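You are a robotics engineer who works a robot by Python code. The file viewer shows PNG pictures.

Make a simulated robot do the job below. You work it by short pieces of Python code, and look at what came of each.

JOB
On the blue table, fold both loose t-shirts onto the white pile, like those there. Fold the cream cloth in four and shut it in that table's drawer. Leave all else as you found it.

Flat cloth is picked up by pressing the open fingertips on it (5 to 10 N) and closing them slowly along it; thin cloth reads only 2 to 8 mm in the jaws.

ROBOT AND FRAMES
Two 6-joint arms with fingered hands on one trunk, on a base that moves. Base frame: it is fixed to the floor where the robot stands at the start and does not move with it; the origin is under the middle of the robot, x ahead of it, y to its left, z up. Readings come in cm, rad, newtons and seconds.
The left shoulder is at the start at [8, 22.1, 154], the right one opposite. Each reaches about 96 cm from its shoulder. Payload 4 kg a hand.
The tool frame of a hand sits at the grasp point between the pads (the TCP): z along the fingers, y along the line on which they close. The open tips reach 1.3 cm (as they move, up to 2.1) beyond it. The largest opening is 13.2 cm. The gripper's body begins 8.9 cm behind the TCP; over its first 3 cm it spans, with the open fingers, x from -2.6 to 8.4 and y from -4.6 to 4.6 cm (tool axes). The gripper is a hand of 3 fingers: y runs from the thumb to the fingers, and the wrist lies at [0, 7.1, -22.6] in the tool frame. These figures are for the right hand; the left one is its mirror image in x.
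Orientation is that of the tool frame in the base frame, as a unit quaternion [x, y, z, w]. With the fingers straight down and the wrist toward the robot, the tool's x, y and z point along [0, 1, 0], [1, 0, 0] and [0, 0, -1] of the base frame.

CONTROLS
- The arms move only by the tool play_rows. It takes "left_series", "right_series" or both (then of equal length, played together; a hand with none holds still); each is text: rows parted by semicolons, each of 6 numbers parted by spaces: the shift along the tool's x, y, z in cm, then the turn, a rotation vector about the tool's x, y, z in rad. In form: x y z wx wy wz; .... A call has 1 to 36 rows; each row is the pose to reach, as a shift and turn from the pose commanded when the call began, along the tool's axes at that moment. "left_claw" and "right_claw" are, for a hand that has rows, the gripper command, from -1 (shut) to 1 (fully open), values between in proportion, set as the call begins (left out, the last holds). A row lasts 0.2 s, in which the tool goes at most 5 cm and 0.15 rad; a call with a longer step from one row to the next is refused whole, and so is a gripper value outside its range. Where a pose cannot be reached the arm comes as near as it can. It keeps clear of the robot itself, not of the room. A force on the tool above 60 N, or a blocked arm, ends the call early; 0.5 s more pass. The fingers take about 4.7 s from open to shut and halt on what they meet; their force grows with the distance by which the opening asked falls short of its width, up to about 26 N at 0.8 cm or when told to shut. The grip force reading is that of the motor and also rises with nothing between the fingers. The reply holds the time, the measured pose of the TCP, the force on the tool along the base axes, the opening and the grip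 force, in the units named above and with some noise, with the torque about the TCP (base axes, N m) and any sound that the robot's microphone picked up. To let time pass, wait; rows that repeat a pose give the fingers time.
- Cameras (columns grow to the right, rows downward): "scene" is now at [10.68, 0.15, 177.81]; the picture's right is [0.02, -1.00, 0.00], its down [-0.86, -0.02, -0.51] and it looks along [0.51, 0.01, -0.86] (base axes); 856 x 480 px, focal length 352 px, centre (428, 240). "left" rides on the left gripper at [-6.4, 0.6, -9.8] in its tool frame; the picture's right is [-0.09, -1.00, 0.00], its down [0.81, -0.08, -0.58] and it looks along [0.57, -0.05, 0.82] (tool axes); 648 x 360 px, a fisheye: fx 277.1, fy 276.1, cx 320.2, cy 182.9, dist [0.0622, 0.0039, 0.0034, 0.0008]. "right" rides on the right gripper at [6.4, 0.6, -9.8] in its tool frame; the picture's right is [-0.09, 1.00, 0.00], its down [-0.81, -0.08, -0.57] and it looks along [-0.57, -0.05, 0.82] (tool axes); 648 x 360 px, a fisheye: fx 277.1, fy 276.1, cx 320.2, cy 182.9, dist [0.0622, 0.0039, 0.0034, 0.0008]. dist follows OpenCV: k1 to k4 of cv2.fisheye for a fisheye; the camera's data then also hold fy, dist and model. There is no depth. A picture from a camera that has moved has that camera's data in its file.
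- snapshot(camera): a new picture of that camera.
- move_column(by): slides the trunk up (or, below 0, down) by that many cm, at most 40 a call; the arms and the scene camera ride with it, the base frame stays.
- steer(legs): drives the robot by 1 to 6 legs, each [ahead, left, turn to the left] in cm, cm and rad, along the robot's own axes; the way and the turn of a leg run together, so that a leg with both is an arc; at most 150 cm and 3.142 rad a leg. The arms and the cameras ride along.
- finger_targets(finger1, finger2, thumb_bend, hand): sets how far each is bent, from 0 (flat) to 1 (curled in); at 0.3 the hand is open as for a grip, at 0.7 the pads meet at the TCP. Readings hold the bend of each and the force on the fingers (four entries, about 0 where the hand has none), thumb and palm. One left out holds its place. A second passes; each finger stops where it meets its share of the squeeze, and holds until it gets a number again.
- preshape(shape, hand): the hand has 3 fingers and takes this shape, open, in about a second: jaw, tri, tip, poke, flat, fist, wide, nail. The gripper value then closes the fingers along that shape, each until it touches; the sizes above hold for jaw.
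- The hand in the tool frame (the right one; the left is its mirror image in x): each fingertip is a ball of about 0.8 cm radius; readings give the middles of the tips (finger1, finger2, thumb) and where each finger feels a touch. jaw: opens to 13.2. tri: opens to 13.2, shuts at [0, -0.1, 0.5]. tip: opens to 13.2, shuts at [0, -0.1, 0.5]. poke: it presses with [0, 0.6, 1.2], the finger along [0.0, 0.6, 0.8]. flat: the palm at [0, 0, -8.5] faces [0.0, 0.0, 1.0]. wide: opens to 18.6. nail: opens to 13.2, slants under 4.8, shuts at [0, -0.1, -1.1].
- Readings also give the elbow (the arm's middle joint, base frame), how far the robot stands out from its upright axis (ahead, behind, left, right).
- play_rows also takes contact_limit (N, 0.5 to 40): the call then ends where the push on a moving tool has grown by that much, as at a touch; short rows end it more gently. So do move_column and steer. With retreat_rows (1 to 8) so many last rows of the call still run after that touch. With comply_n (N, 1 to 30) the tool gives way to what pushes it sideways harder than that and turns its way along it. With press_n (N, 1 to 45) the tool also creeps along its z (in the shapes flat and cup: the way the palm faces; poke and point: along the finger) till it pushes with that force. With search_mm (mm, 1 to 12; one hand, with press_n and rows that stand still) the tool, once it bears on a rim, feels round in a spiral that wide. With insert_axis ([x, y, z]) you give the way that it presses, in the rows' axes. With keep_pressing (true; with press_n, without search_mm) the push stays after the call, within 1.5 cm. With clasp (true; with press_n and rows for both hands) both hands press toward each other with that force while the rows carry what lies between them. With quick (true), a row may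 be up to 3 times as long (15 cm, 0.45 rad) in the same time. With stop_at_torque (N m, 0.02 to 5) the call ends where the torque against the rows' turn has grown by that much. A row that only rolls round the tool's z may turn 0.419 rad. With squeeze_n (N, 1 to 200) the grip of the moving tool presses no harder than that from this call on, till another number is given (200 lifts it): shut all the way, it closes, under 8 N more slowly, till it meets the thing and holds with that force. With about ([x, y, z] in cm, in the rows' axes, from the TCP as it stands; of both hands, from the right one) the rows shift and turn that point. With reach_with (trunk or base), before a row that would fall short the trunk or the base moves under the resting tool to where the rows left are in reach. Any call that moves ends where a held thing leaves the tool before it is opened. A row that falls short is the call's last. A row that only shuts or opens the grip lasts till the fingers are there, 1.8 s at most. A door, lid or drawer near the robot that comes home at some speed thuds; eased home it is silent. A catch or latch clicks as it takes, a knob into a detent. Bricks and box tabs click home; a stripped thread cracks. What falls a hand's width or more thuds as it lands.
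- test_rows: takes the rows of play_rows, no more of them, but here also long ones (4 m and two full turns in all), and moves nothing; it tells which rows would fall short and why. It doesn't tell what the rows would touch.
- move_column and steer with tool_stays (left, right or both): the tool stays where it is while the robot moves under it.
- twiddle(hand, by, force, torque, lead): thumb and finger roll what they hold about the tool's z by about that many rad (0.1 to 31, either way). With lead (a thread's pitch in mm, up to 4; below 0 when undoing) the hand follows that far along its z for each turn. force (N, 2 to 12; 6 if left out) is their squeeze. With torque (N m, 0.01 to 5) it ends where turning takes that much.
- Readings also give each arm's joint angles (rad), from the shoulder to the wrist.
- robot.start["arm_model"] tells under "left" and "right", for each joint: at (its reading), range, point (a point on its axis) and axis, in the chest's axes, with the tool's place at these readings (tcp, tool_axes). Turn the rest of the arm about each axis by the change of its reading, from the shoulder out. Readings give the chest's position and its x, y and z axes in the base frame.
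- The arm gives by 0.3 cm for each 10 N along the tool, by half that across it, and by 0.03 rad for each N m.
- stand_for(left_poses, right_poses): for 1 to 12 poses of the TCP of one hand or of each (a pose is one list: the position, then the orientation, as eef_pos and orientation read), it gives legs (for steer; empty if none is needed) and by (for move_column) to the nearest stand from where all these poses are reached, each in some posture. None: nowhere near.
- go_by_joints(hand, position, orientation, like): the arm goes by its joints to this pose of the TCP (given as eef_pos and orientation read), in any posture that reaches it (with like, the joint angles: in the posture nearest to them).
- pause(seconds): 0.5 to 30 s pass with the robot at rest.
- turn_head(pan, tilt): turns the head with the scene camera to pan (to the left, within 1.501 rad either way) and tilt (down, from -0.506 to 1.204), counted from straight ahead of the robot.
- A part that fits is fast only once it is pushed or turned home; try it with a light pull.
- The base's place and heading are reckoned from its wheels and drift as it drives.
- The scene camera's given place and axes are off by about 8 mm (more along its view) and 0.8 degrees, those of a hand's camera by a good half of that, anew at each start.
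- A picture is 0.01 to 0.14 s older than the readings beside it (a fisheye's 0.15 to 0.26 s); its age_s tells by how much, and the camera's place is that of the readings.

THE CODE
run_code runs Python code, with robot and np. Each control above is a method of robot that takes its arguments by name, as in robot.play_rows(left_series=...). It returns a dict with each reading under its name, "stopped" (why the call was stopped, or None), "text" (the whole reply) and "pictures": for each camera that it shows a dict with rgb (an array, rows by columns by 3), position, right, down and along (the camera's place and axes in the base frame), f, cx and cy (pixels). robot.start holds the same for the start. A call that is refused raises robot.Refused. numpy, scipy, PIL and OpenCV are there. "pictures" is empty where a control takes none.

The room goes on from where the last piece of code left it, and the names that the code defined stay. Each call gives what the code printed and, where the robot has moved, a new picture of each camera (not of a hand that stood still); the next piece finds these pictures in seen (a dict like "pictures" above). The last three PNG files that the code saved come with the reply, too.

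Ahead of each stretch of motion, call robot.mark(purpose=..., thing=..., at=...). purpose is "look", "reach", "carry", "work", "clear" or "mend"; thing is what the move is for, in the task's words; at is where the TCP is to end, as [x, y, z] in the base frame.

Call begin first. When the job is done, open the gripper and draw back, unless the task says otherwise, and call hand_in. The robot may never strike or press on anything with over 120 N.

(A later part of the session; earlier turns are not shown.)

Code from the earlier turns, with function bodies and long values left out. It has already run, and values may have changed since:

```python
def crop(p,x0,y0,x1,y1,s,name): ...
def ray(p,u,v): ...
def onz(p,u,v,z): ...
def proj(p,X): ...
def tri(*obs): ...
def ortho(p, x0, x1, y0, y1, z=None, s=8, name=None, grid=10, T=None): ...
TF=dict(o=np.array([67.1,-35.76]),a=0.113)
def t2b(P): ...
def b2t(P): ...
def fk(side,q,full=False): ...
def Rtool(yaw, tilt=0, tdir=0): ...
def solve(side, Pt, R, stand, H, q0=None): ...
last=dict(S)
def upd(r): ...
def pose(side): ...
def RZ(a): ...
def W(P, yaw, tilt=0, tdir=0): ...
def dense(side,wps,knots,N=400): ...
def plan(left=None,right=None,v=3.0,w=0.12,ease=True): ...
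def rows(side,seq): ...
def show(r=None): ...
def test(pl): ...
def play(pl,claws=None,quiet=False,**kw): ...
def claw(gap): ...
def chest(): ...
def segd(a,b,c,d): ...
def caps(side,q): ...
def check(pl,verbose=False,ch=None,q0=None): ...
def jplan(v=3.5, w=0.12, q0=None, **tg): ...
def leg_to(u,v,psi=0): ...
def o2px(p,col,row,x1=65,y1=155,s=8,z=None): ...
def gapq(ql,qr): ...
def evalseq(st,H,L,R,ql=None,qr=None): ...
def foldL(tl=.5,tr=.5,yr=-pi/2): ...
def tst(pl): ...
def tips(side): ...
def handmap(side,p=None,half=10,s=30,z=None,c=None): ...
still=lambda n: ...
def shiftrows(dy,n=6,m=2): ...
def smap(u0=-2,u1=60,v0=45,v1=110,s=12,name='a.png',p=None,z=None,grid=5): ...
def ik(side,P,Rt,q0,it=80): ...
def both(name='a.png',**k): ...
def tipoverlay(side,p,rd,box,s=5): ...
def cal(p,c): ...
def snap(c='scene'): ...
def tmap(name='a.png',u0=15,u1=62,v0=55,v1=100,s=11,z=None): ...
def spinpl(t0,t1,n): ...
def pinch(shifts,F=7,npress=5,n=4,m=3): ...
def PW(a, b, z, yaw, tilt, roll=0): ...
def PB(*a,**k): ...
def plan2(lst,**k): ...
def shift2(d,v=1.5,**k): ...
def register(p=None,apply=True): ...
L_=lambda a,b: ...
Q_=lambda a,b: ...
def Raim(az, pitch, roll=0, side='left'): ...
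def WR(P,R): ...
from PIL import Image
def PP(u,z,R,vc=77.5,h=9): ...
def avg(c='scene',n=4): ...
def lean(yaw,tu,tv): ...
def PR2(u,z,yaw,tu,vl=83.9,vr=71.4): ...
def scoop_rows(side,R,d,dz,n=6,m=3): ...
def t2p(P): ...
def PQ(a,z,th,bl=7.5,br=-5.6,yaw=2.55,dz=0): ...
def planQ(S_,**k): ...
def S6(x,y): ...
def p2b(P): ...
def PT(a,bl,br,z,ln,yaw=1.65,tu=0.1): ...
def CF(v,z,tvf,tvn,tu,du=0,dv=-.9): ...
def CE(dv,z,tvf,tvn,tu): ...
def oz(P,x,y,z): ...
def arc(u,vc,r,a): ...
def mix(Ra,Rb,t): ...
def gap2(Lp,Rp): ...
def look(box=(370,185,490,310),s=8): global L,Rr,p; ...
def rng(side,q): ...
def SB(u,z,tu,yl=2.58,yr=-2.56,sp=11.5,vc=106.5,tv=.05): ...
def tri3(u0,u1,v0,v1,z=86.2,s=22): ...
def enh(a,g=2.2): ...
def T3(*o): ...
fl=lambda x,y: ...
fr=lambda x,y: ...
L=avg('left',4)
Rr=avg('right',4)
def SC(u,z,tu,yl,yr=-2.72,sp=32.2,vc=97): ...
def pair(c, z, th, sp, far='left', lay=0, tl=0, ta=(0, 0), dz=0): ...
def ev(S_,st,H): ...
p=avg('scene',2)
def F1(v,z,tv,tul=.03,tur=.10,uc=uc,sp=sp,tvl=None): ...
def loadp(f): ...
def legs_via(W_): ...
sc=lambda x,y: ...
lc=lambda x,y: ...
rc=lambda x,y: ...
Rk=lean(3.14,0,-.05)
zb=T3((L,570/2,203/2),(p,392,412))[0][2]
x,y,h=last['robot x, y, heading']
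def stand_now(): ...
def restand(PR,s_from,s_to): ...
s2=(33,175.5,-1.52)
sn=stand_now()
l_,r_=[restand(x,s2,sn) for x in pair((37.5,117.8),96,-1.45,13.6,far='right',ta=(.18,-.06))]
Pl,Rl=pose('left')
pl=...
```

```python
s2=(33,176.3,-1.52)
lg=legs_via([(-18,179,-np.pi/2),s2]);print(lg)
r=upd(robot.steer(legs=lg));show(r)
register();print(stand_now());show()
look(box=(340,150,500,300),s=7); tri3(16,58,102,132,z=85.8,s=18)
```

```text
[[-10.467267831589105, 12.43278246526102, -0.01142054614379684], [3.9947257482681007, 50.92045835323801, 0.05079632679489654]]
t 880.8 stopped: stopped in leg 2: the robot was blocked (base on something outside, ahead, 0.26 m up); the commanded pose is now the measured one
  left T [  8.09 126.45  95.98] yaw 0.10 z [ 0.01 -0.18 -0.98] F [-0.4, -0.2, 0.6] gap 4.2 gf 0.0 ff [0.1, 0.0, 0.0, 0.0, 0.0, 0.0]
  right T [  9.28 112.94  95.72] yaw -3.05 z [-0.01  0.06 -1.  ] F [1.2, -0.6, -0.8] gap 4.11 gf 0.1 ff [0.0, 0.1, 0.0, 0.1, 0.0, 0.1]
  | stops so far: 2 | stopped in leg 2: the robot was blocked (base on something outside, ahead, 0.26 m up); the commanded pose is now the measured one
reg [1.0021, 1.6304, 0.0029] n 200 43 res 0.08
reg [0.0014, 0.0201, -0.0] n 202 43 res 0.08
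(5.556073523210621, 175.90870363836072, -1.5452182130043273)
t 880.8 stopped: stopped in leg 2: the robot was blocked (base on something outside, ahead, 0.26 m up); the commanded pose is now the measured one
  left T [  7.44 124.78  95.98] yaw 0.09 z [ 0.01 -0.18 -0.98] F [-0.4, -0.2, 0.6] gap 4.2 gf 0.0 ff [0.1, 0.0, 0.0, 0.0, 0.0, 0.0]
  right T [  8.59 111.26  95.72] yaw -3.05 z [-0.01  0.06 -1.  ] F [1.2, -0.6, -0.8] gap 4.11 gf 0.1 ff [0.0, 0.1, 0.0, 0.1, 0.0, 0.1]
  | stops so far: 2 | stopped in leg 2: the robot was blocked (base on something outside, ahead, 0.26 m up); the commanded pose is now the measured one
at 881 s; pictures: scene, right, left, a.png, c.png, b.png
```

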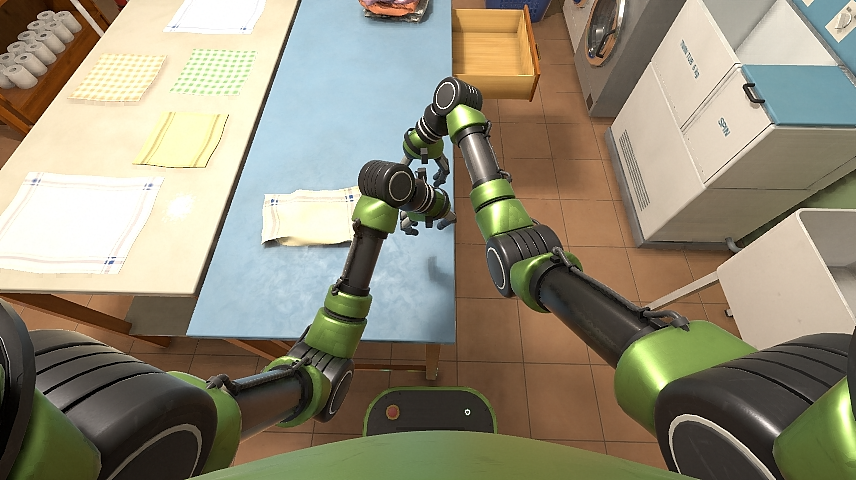

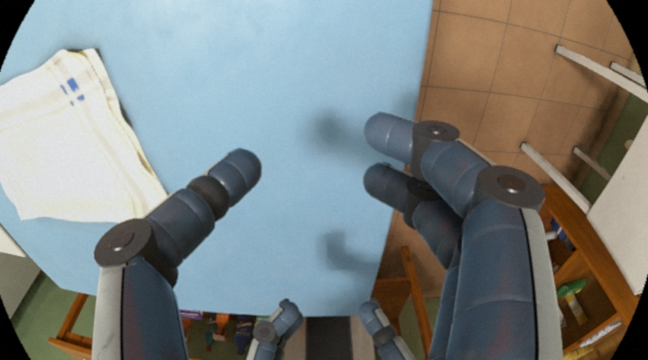

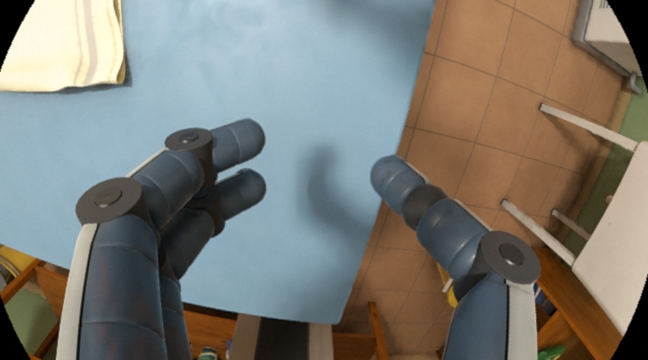

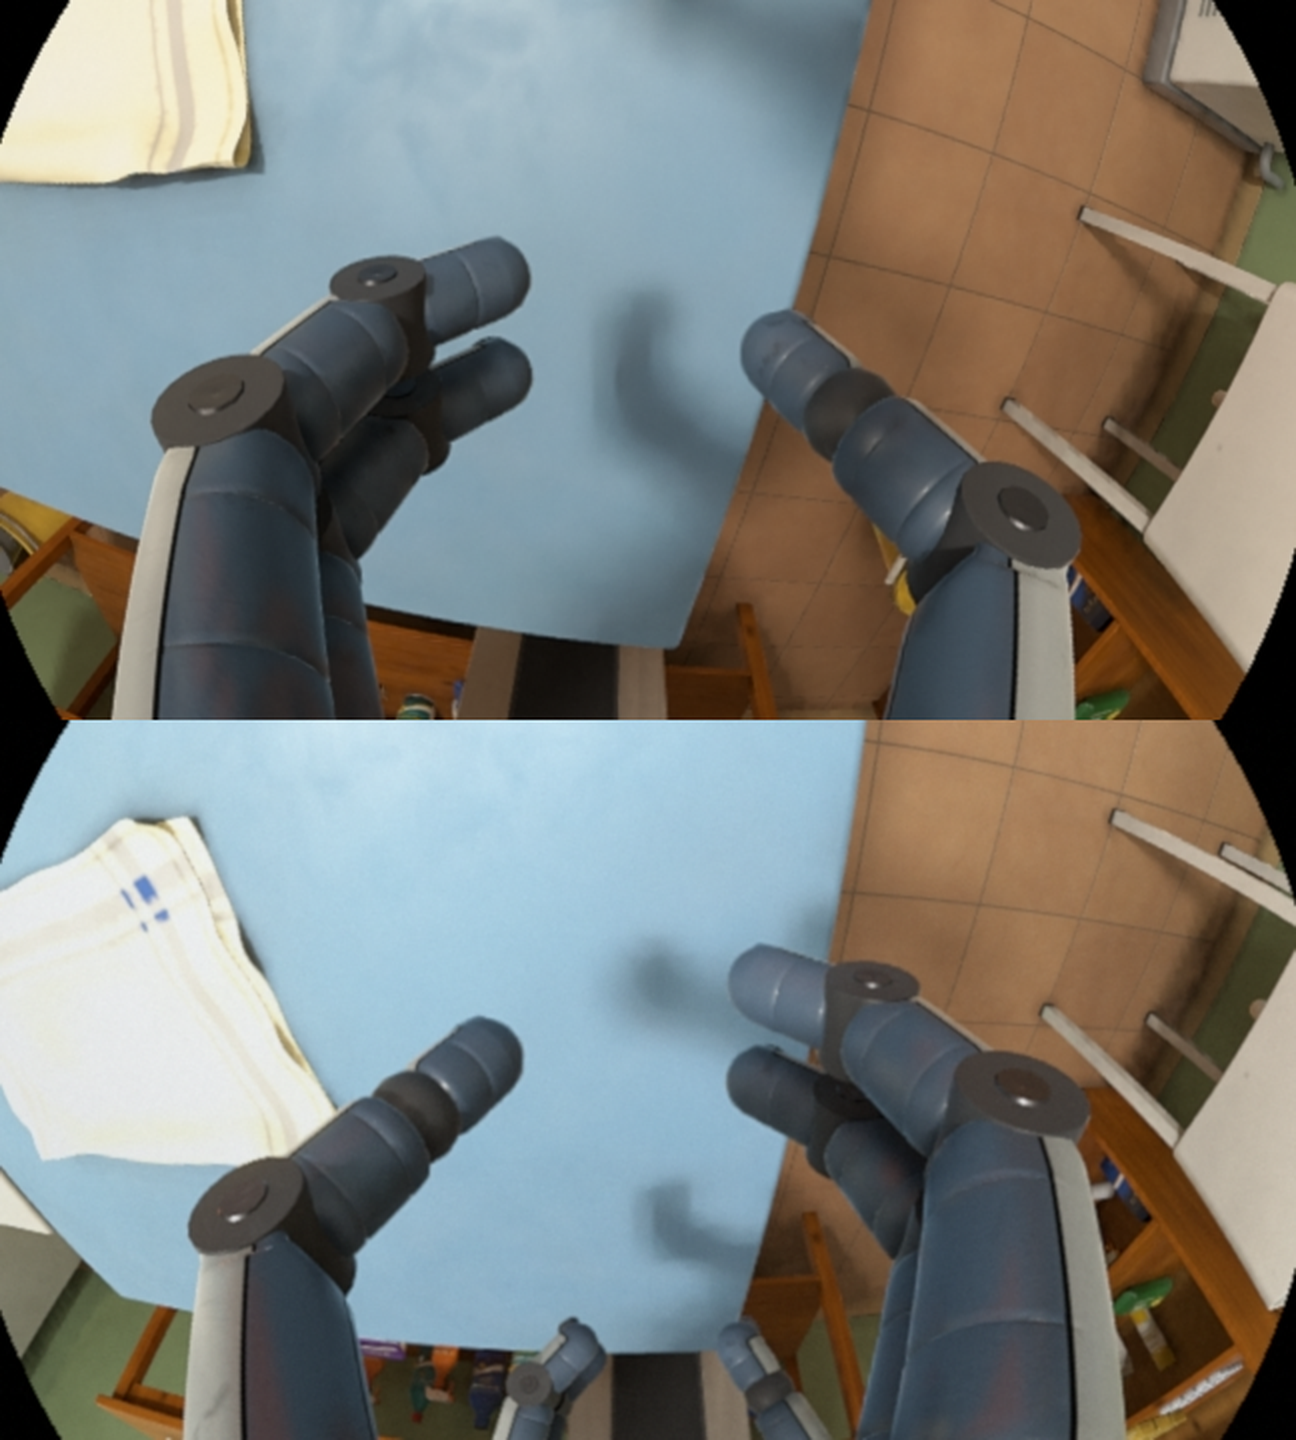

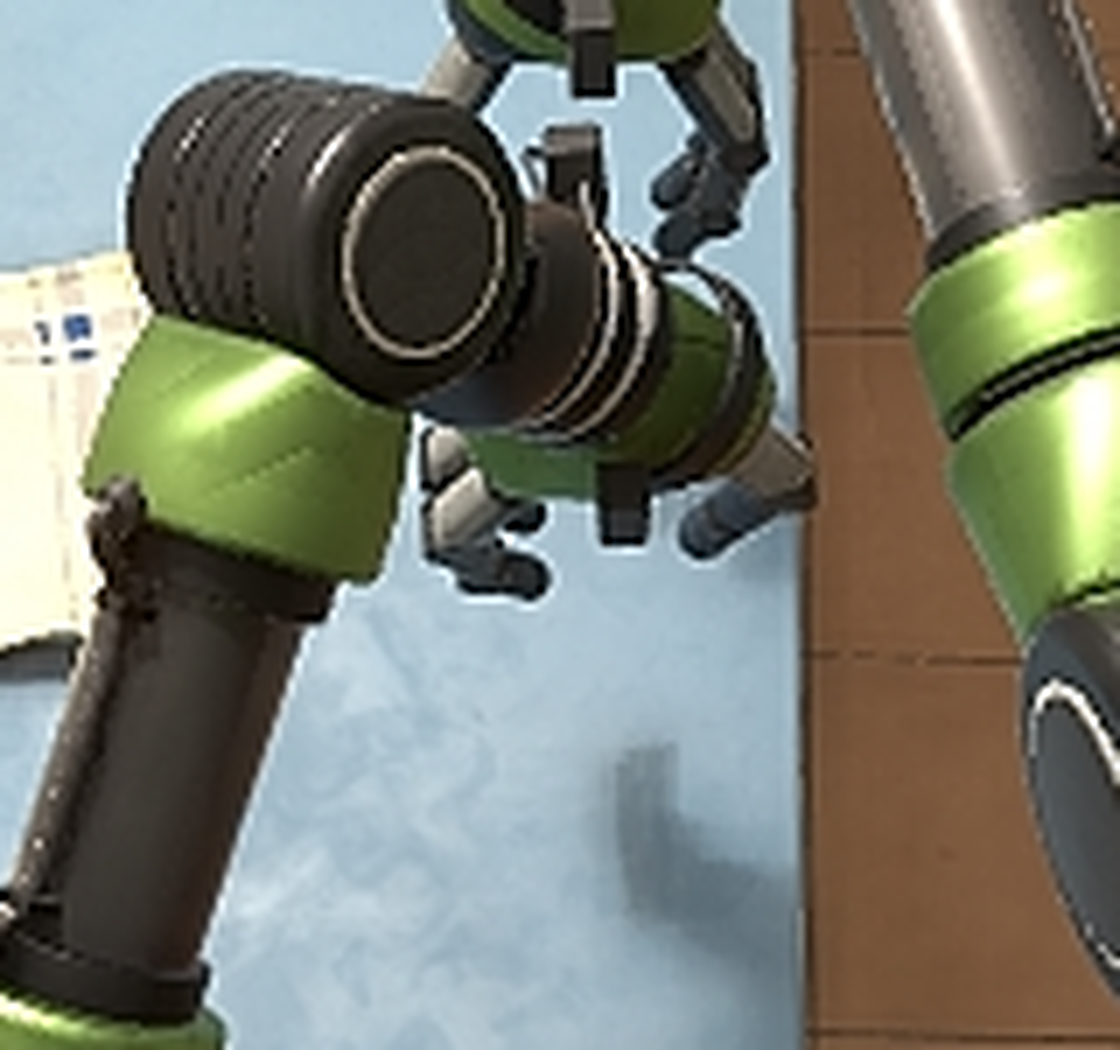

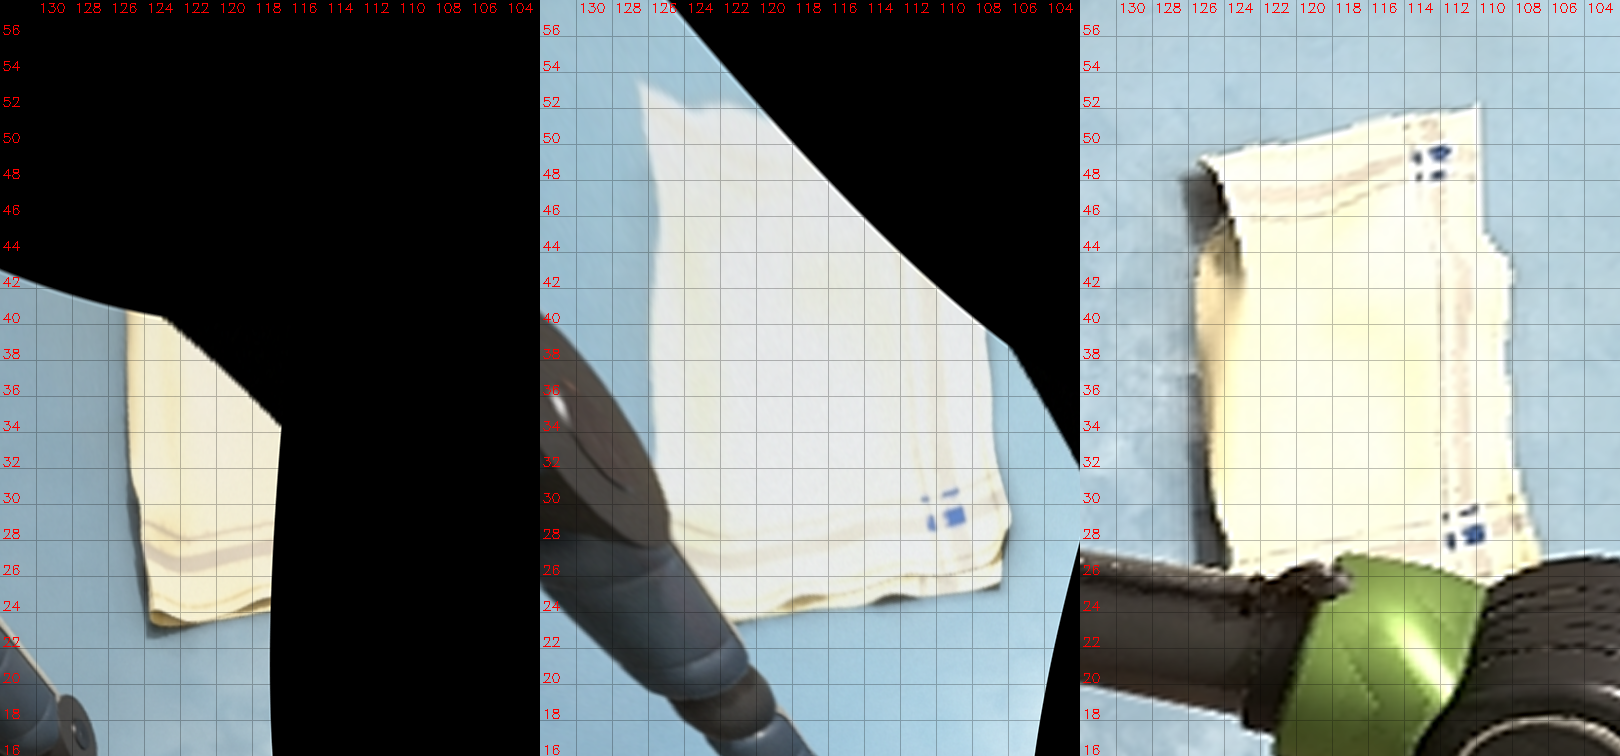

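```python
print(r['text'])
crop(p,130,310,520,440,4,'c.png')
for z in(0,20,26): print(z,oz(p,432,379,z),oz(p,432,372,z),oz(p,400,371,z),oz(p,400,365,z),oz(p,430,386,z))
a=ortho(p,-10,130,-10,160,z=85.3,s=5,T=t2b,grid=10)
Image.fromarray(a).save('b.png')
for Hh in(142,138,135):
  s2=(33,180.5,-1.52)
  print(Hh,ev([pair((37.5,117.3),86.6,-1.414,12.9,far='right',ta=(.18,-.06)),pair((37.5,118),95,-1.5,12.7,far='right',ta=(.18,-.06)),pair((36,121),102,-1.55,12.7,far='right',ta=(.18,-.06))],s2,Hh))
```

```text
clock: 880.8
left_eef_pos: [57.88, 92.03, 95.98]
left_orientation: [0.606, 0.79, -0.057, 0.07]
left_contact_force: [-0.4, -0.2, 0.6]
left_moment: [0.07, -0.08, 0.01]
left_finger_gap: 4.2
left_gripper_force: 0.0
left_shape: jaw
left_bend: [0.57, 0.57, 0.58]
left_finger forces: [0.1, 0.0, 0.0, 0.0, 0.0, 0.0]
left_fingertips: [[-1.13, 2.89, 0.51], [1.25, 2.95, 0.43], [0.01, -2.97, 0.32]]
left_joint angles: [-0.361, 0.14, 0.0, 1.925, 0.557, -1.58, 2.08]
left_elbow: [68.9, 129.5, 105.4]
right_eef_pos: [61.29, 78.9, 95.72]
right_orientation: [0.793, -0.609, -0.026, -0.015]
right_contact_force: [1.2, -0.6, -0.8]
right_moment: [0.1, 0.16, 0.05]
right_finger_gap: 4.11
right_gripper_force: 0.1
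right_shape: jaw
right_bend: [0.57, 0.57, 0.57]
right_finger forces: [0.0, 0.1, 0.0, 0.1, 0.0, 0.1]
right_fingertips: [[1.23, 2.9, 0.6], [-1.24, 2.85, 0.49], [0.04, -2.99, 0.47]]
right_joint angles: [-0.281, 0.672, 0.0, 1.112, 0.686, -1.642, 1.908]
right_elbow: [39.1, 106.5, 115.0]
trunk travel left (down, up): [-67.2, 16.8]
robot x, y, heading: [47.41, 142.11, -1.376]
stands out: [74.0, 29.0, 32.0, 31.0]
chest position: [47.46, 141.68, 141.96]
chest axes: [[0.1922, -0.9813, -0.0026], [0.9813, 0.1923, -0.0018], [0.0023, -0.0022, 1.0]]
head pan, tilt: [0.0, 1.08]
stops so far: 2
stopped in leg 2: the robot was blocked (base on something outside, ahead, 0.26 m up); the commanded pose is now the measured one
0 [  4.2 146.7   0. ] [  4.3 143.8   0. ] [ 18.5 143.7   0. ] [ 18.7 141.2   0. ] [  5.  149.5   0. ]
20 [  4.4 148.9  20. ] [  4.5 146.4  20. ] [ 17.  146.3  20. ] [ 17.1 144.1  20. ] [  5.1 151.5  20. ]
26 [  4.5 149.6  26. ] [  4.5 147.2  26. ] [ 16.5 147.1  26. ] [ 16.6 145.   26. ] [  5.2 152.   26. ]
142 [(8.6, 0.0, 13.0, 0.33), (1.9, 0.0, 0.0, 0.44), (1.9, 0.0, 0.0, 0.26)]
138 [(3.8, 0.0, 4.3, 0.33), (1.9, 0.0, 0.0, 0.35), (1.9, 0.0, 0.0, 0.17)]
135 [(2.1, 0.0, 0.0, 0.47), (1.9, 0.0, 0.0, 0.29), (1.9, 0.0, 0.0, 0.11)]
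at 881 s; pictures: c.png, b.png
```

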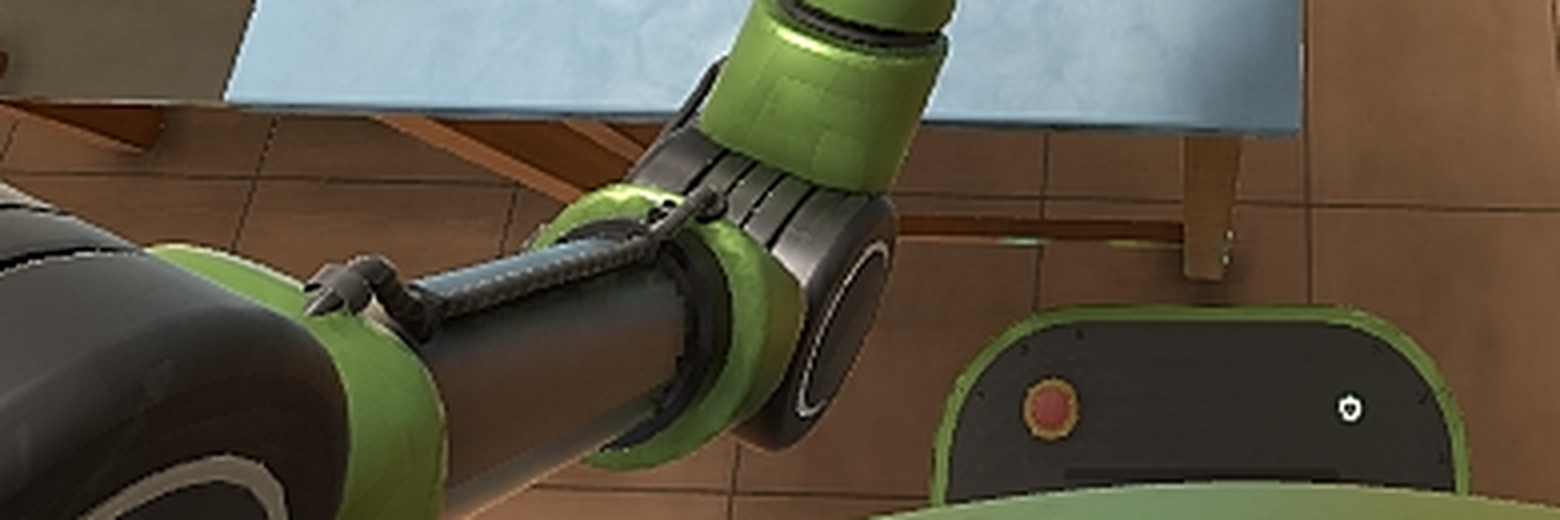

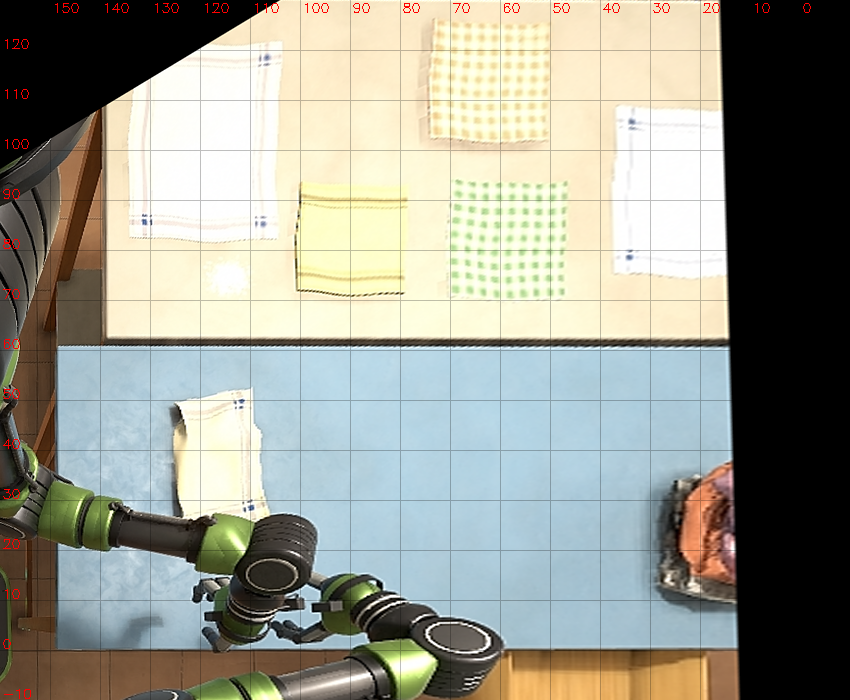

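```python
robot.mark(purpose='reach',thing='cream cloth',at=list(map(float,t2b(np.array([38.5,115,96])))))
s2=(34.5,180.6,-1.55)
lg=legs_via([(7,181.5,-1.56),s2]);print(lg)
r=upd(robot.steer(legs=lg))
register();print(stand_now());show(r)
look(box=(340,130,520,280),s=7); tri3(16,58,102,132,z=85.8,s=18)
```

```text
[[-5.564162752666968, 1.5453862781410963, -0.014781786995672785], [1.3342741976245378, 27.482467524413273, 0.010000000000000009]]
reg [1.385, -0.143, 0.0032] n 201 23 res 0.10
reg [-0.0283, 0.0232, -0.0006] n 222 23 res 0.09
(33.61446551083982, 180.64441528096756, -1.5477632093715228)
t 883.9 stopped: None
  left T [ 35.57 129.36  95.96] yaw 0.09 z [ 0.01 -0.18 -0.98] F [-0.7, -0.3, 0.2] gap 4.2 gf 0.0 ff [0.1, 0.1, 0.1, 0.1, 0.0, 0.0]
  right T [ 36.63 115.83  95.7 ] yaw -3.05 z [-0.01  0.06 -1.  ] F [0.2, -0.7, -0.8] gap 4.11 gf 0.1 ff [0.1, 0.1, 0.0, 0.0, 0.1, 0.0]
  | stops so far: 2
at 884 s; pictures: scene, right, left, a.png, c.png, b.png
```

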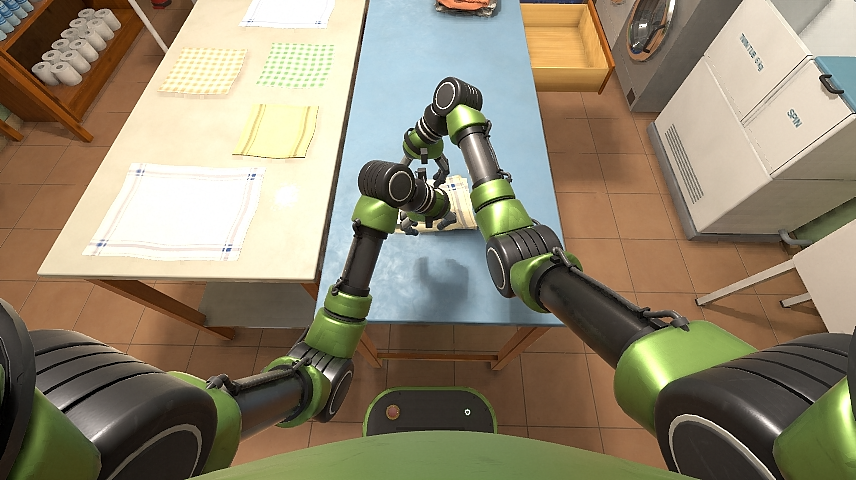

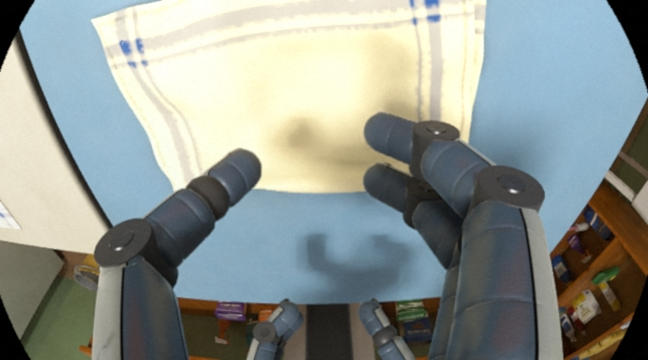

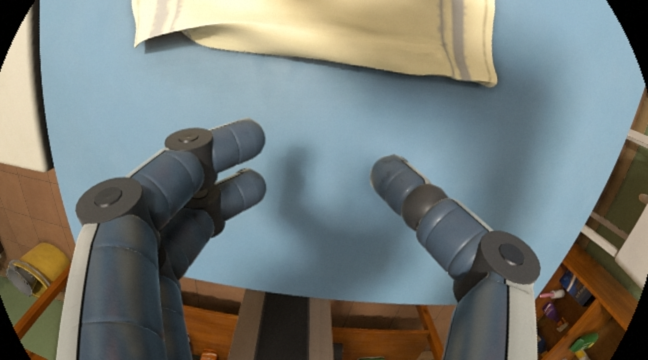

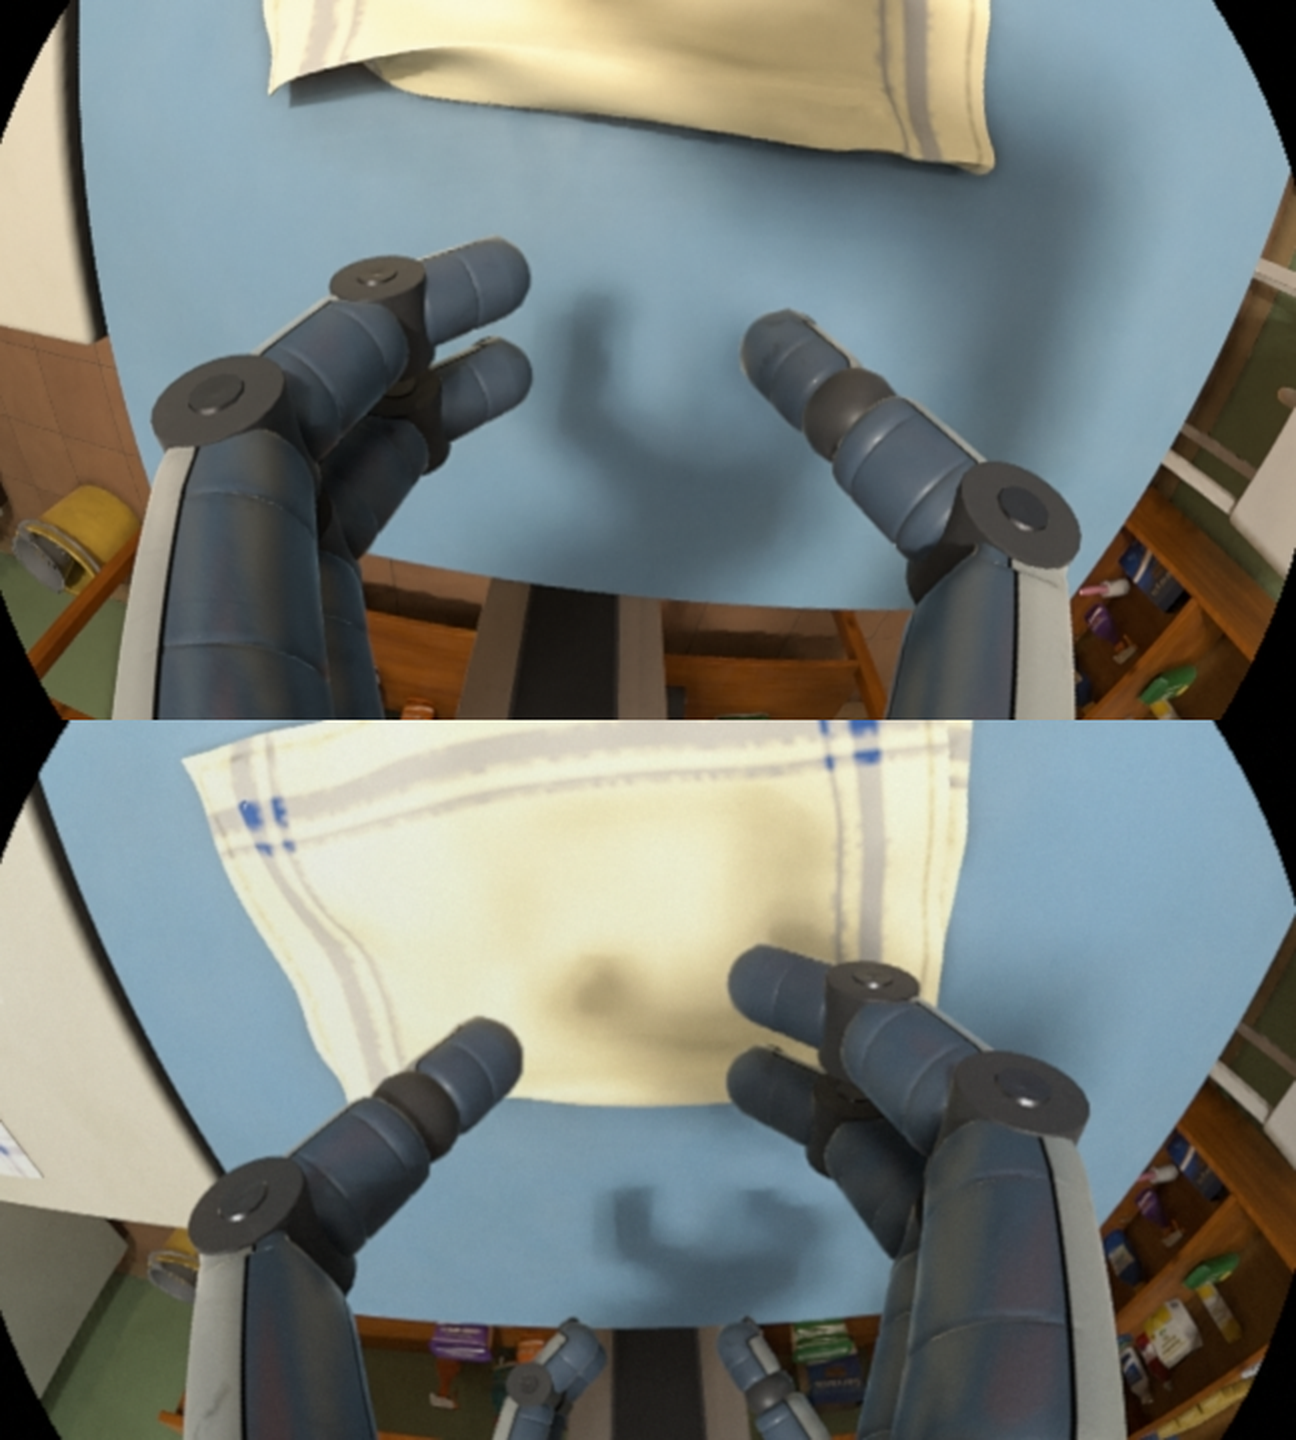

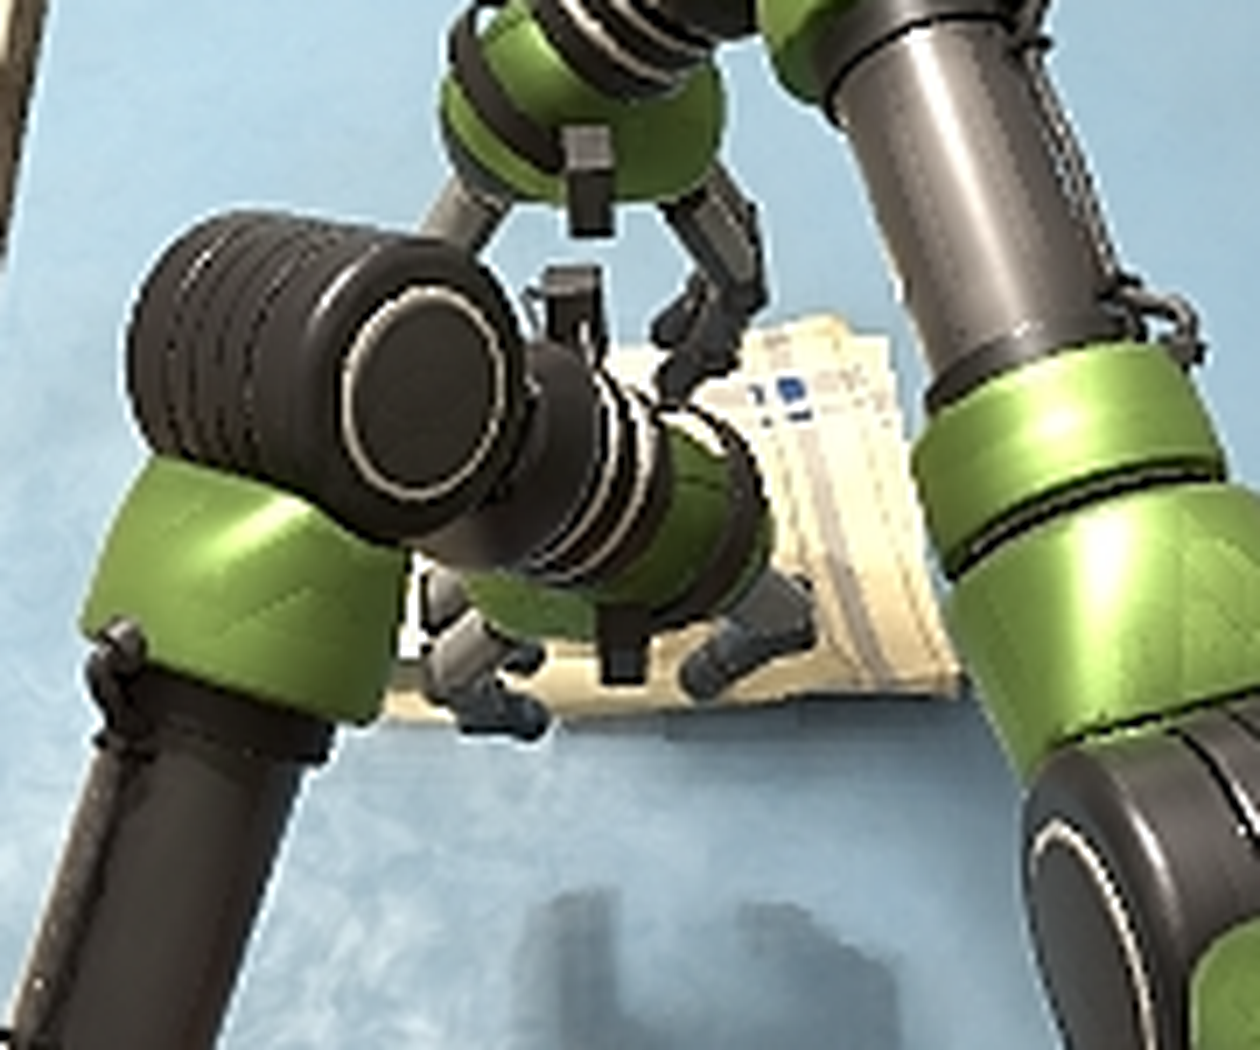

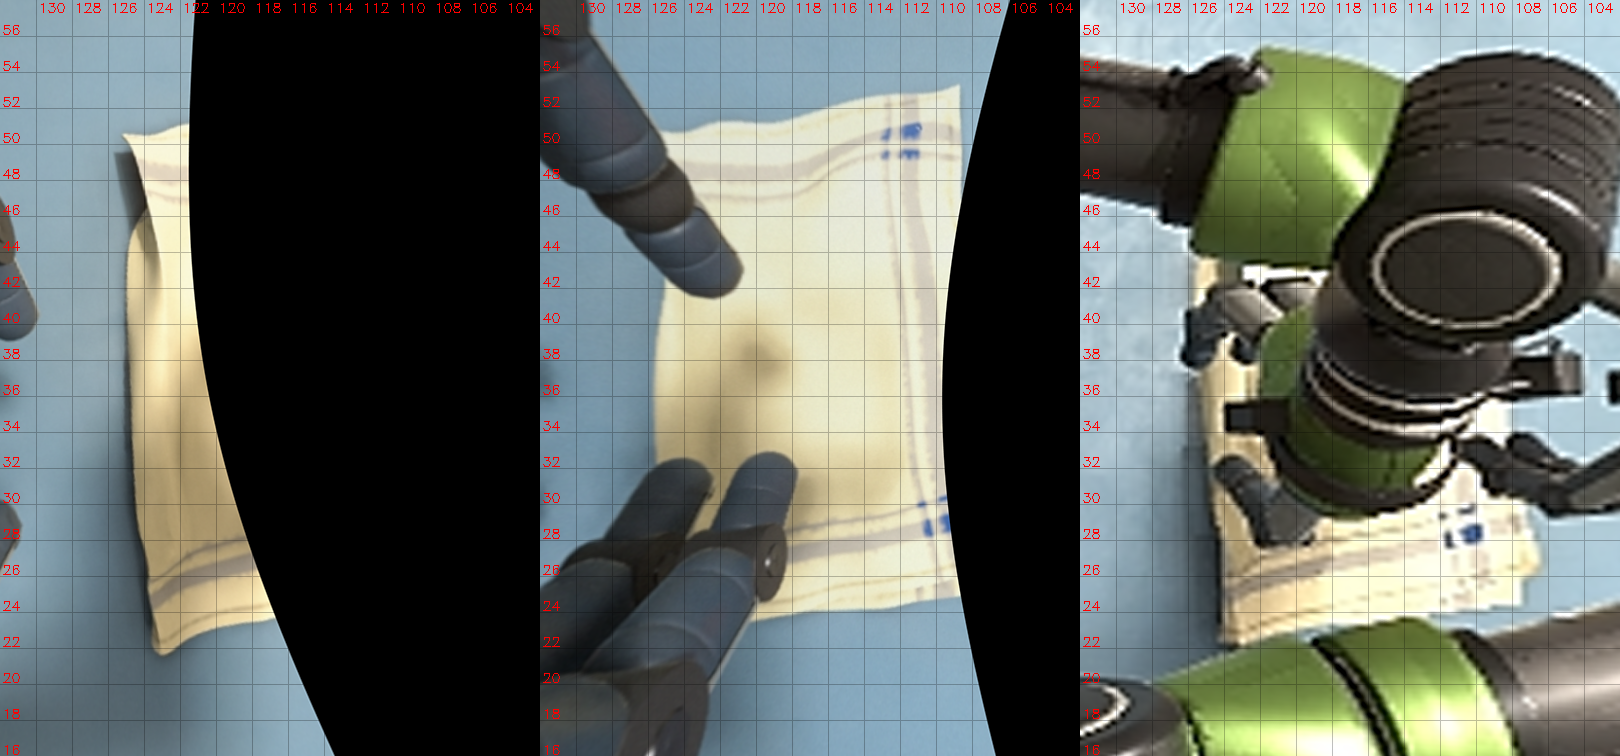

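```python
sn=stand_now()
cm=(37.65,116.9);thm=-1.385
for Hh in(135,134,133):
    print(Hh,ev([pair(cm,86.5,thm,13.2,far='right',ta=(.16,-.05))],sn,Hh),ev([pair(cm,86.5+142-Hh,thm,13.2,far='right',ta=(.16,-.05))],sn,142))
l_,r_=pair(cm,97.5,thm,13.2,far='right',ta=(.16,-.05))
pl=plan(left=[WR(*l_)],right=[WR(*r_)],v=2.5);check(pl)
if tst(pl):
    robot.mark(purpose='reach',thing='cream cloth',at=list(map(float,t2b(np.r_[r_[0][:2],89.5]))))
    play(pl,quiet=True)
    r=upd(robot.move_column(by=-8));show(r)
    look(box=(340,130,520,280),s=5); tri3(16,58,102,132,z=85.8,s=18)
```

```text
135 [(3.6, 0.0, 4.2, 0.33)] [(3.6, 0.0, 4.2, 0.33)]
134 [(2.7, 0.0, 1.8, 0.33)] [(2.7, 0.0, 1.8, 0.33)]
133 [(2.1, 0.0, 0.0, 0.37)] [(2.1, 0.0, 0.0, 0.37)]
left rows 5 maxerr 0.01@4 margins [1.52 1.32 0.67 2.31 0.43 0.88] qend [-0.31  0.29  0.    1.76  0.54 -1.57  2.13] maxdq 0.05
right rows 5 maxerr 0.02@2 margins [1.58 1.21 0.59 2.16 0.38 1.12] qend [-0.29  0.96  0.    0.63  0.7  -1.54  1.7 ] maxdq 0.14
arm gap min 2.1@4
['every row is in reach']
t 888.0 stopped: None
  left T [ 36.37 123.45  89.59] yaw 0.18 z [ 0.03 -0.16 -0.99] F [-0.3, -0.2, 0.3] gap 4.2 gf 0.0 ff [0.1, 0.0, 0.0, 0.0, 0.0, 0.0]
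  right T [ 38.77 110.5   89.48] yaw -2.96 z [-0.    0.05 -1.  ] F [0.6, -0.3, -0.7] gap 4.11 gf 0.1 ff [0.0, 0.1, 0.0, 0.0, 0.0, 0.0]
  | stops so far: 2
at 888 s; pictures: scene, right, left, a.png, c.png, b.png
```

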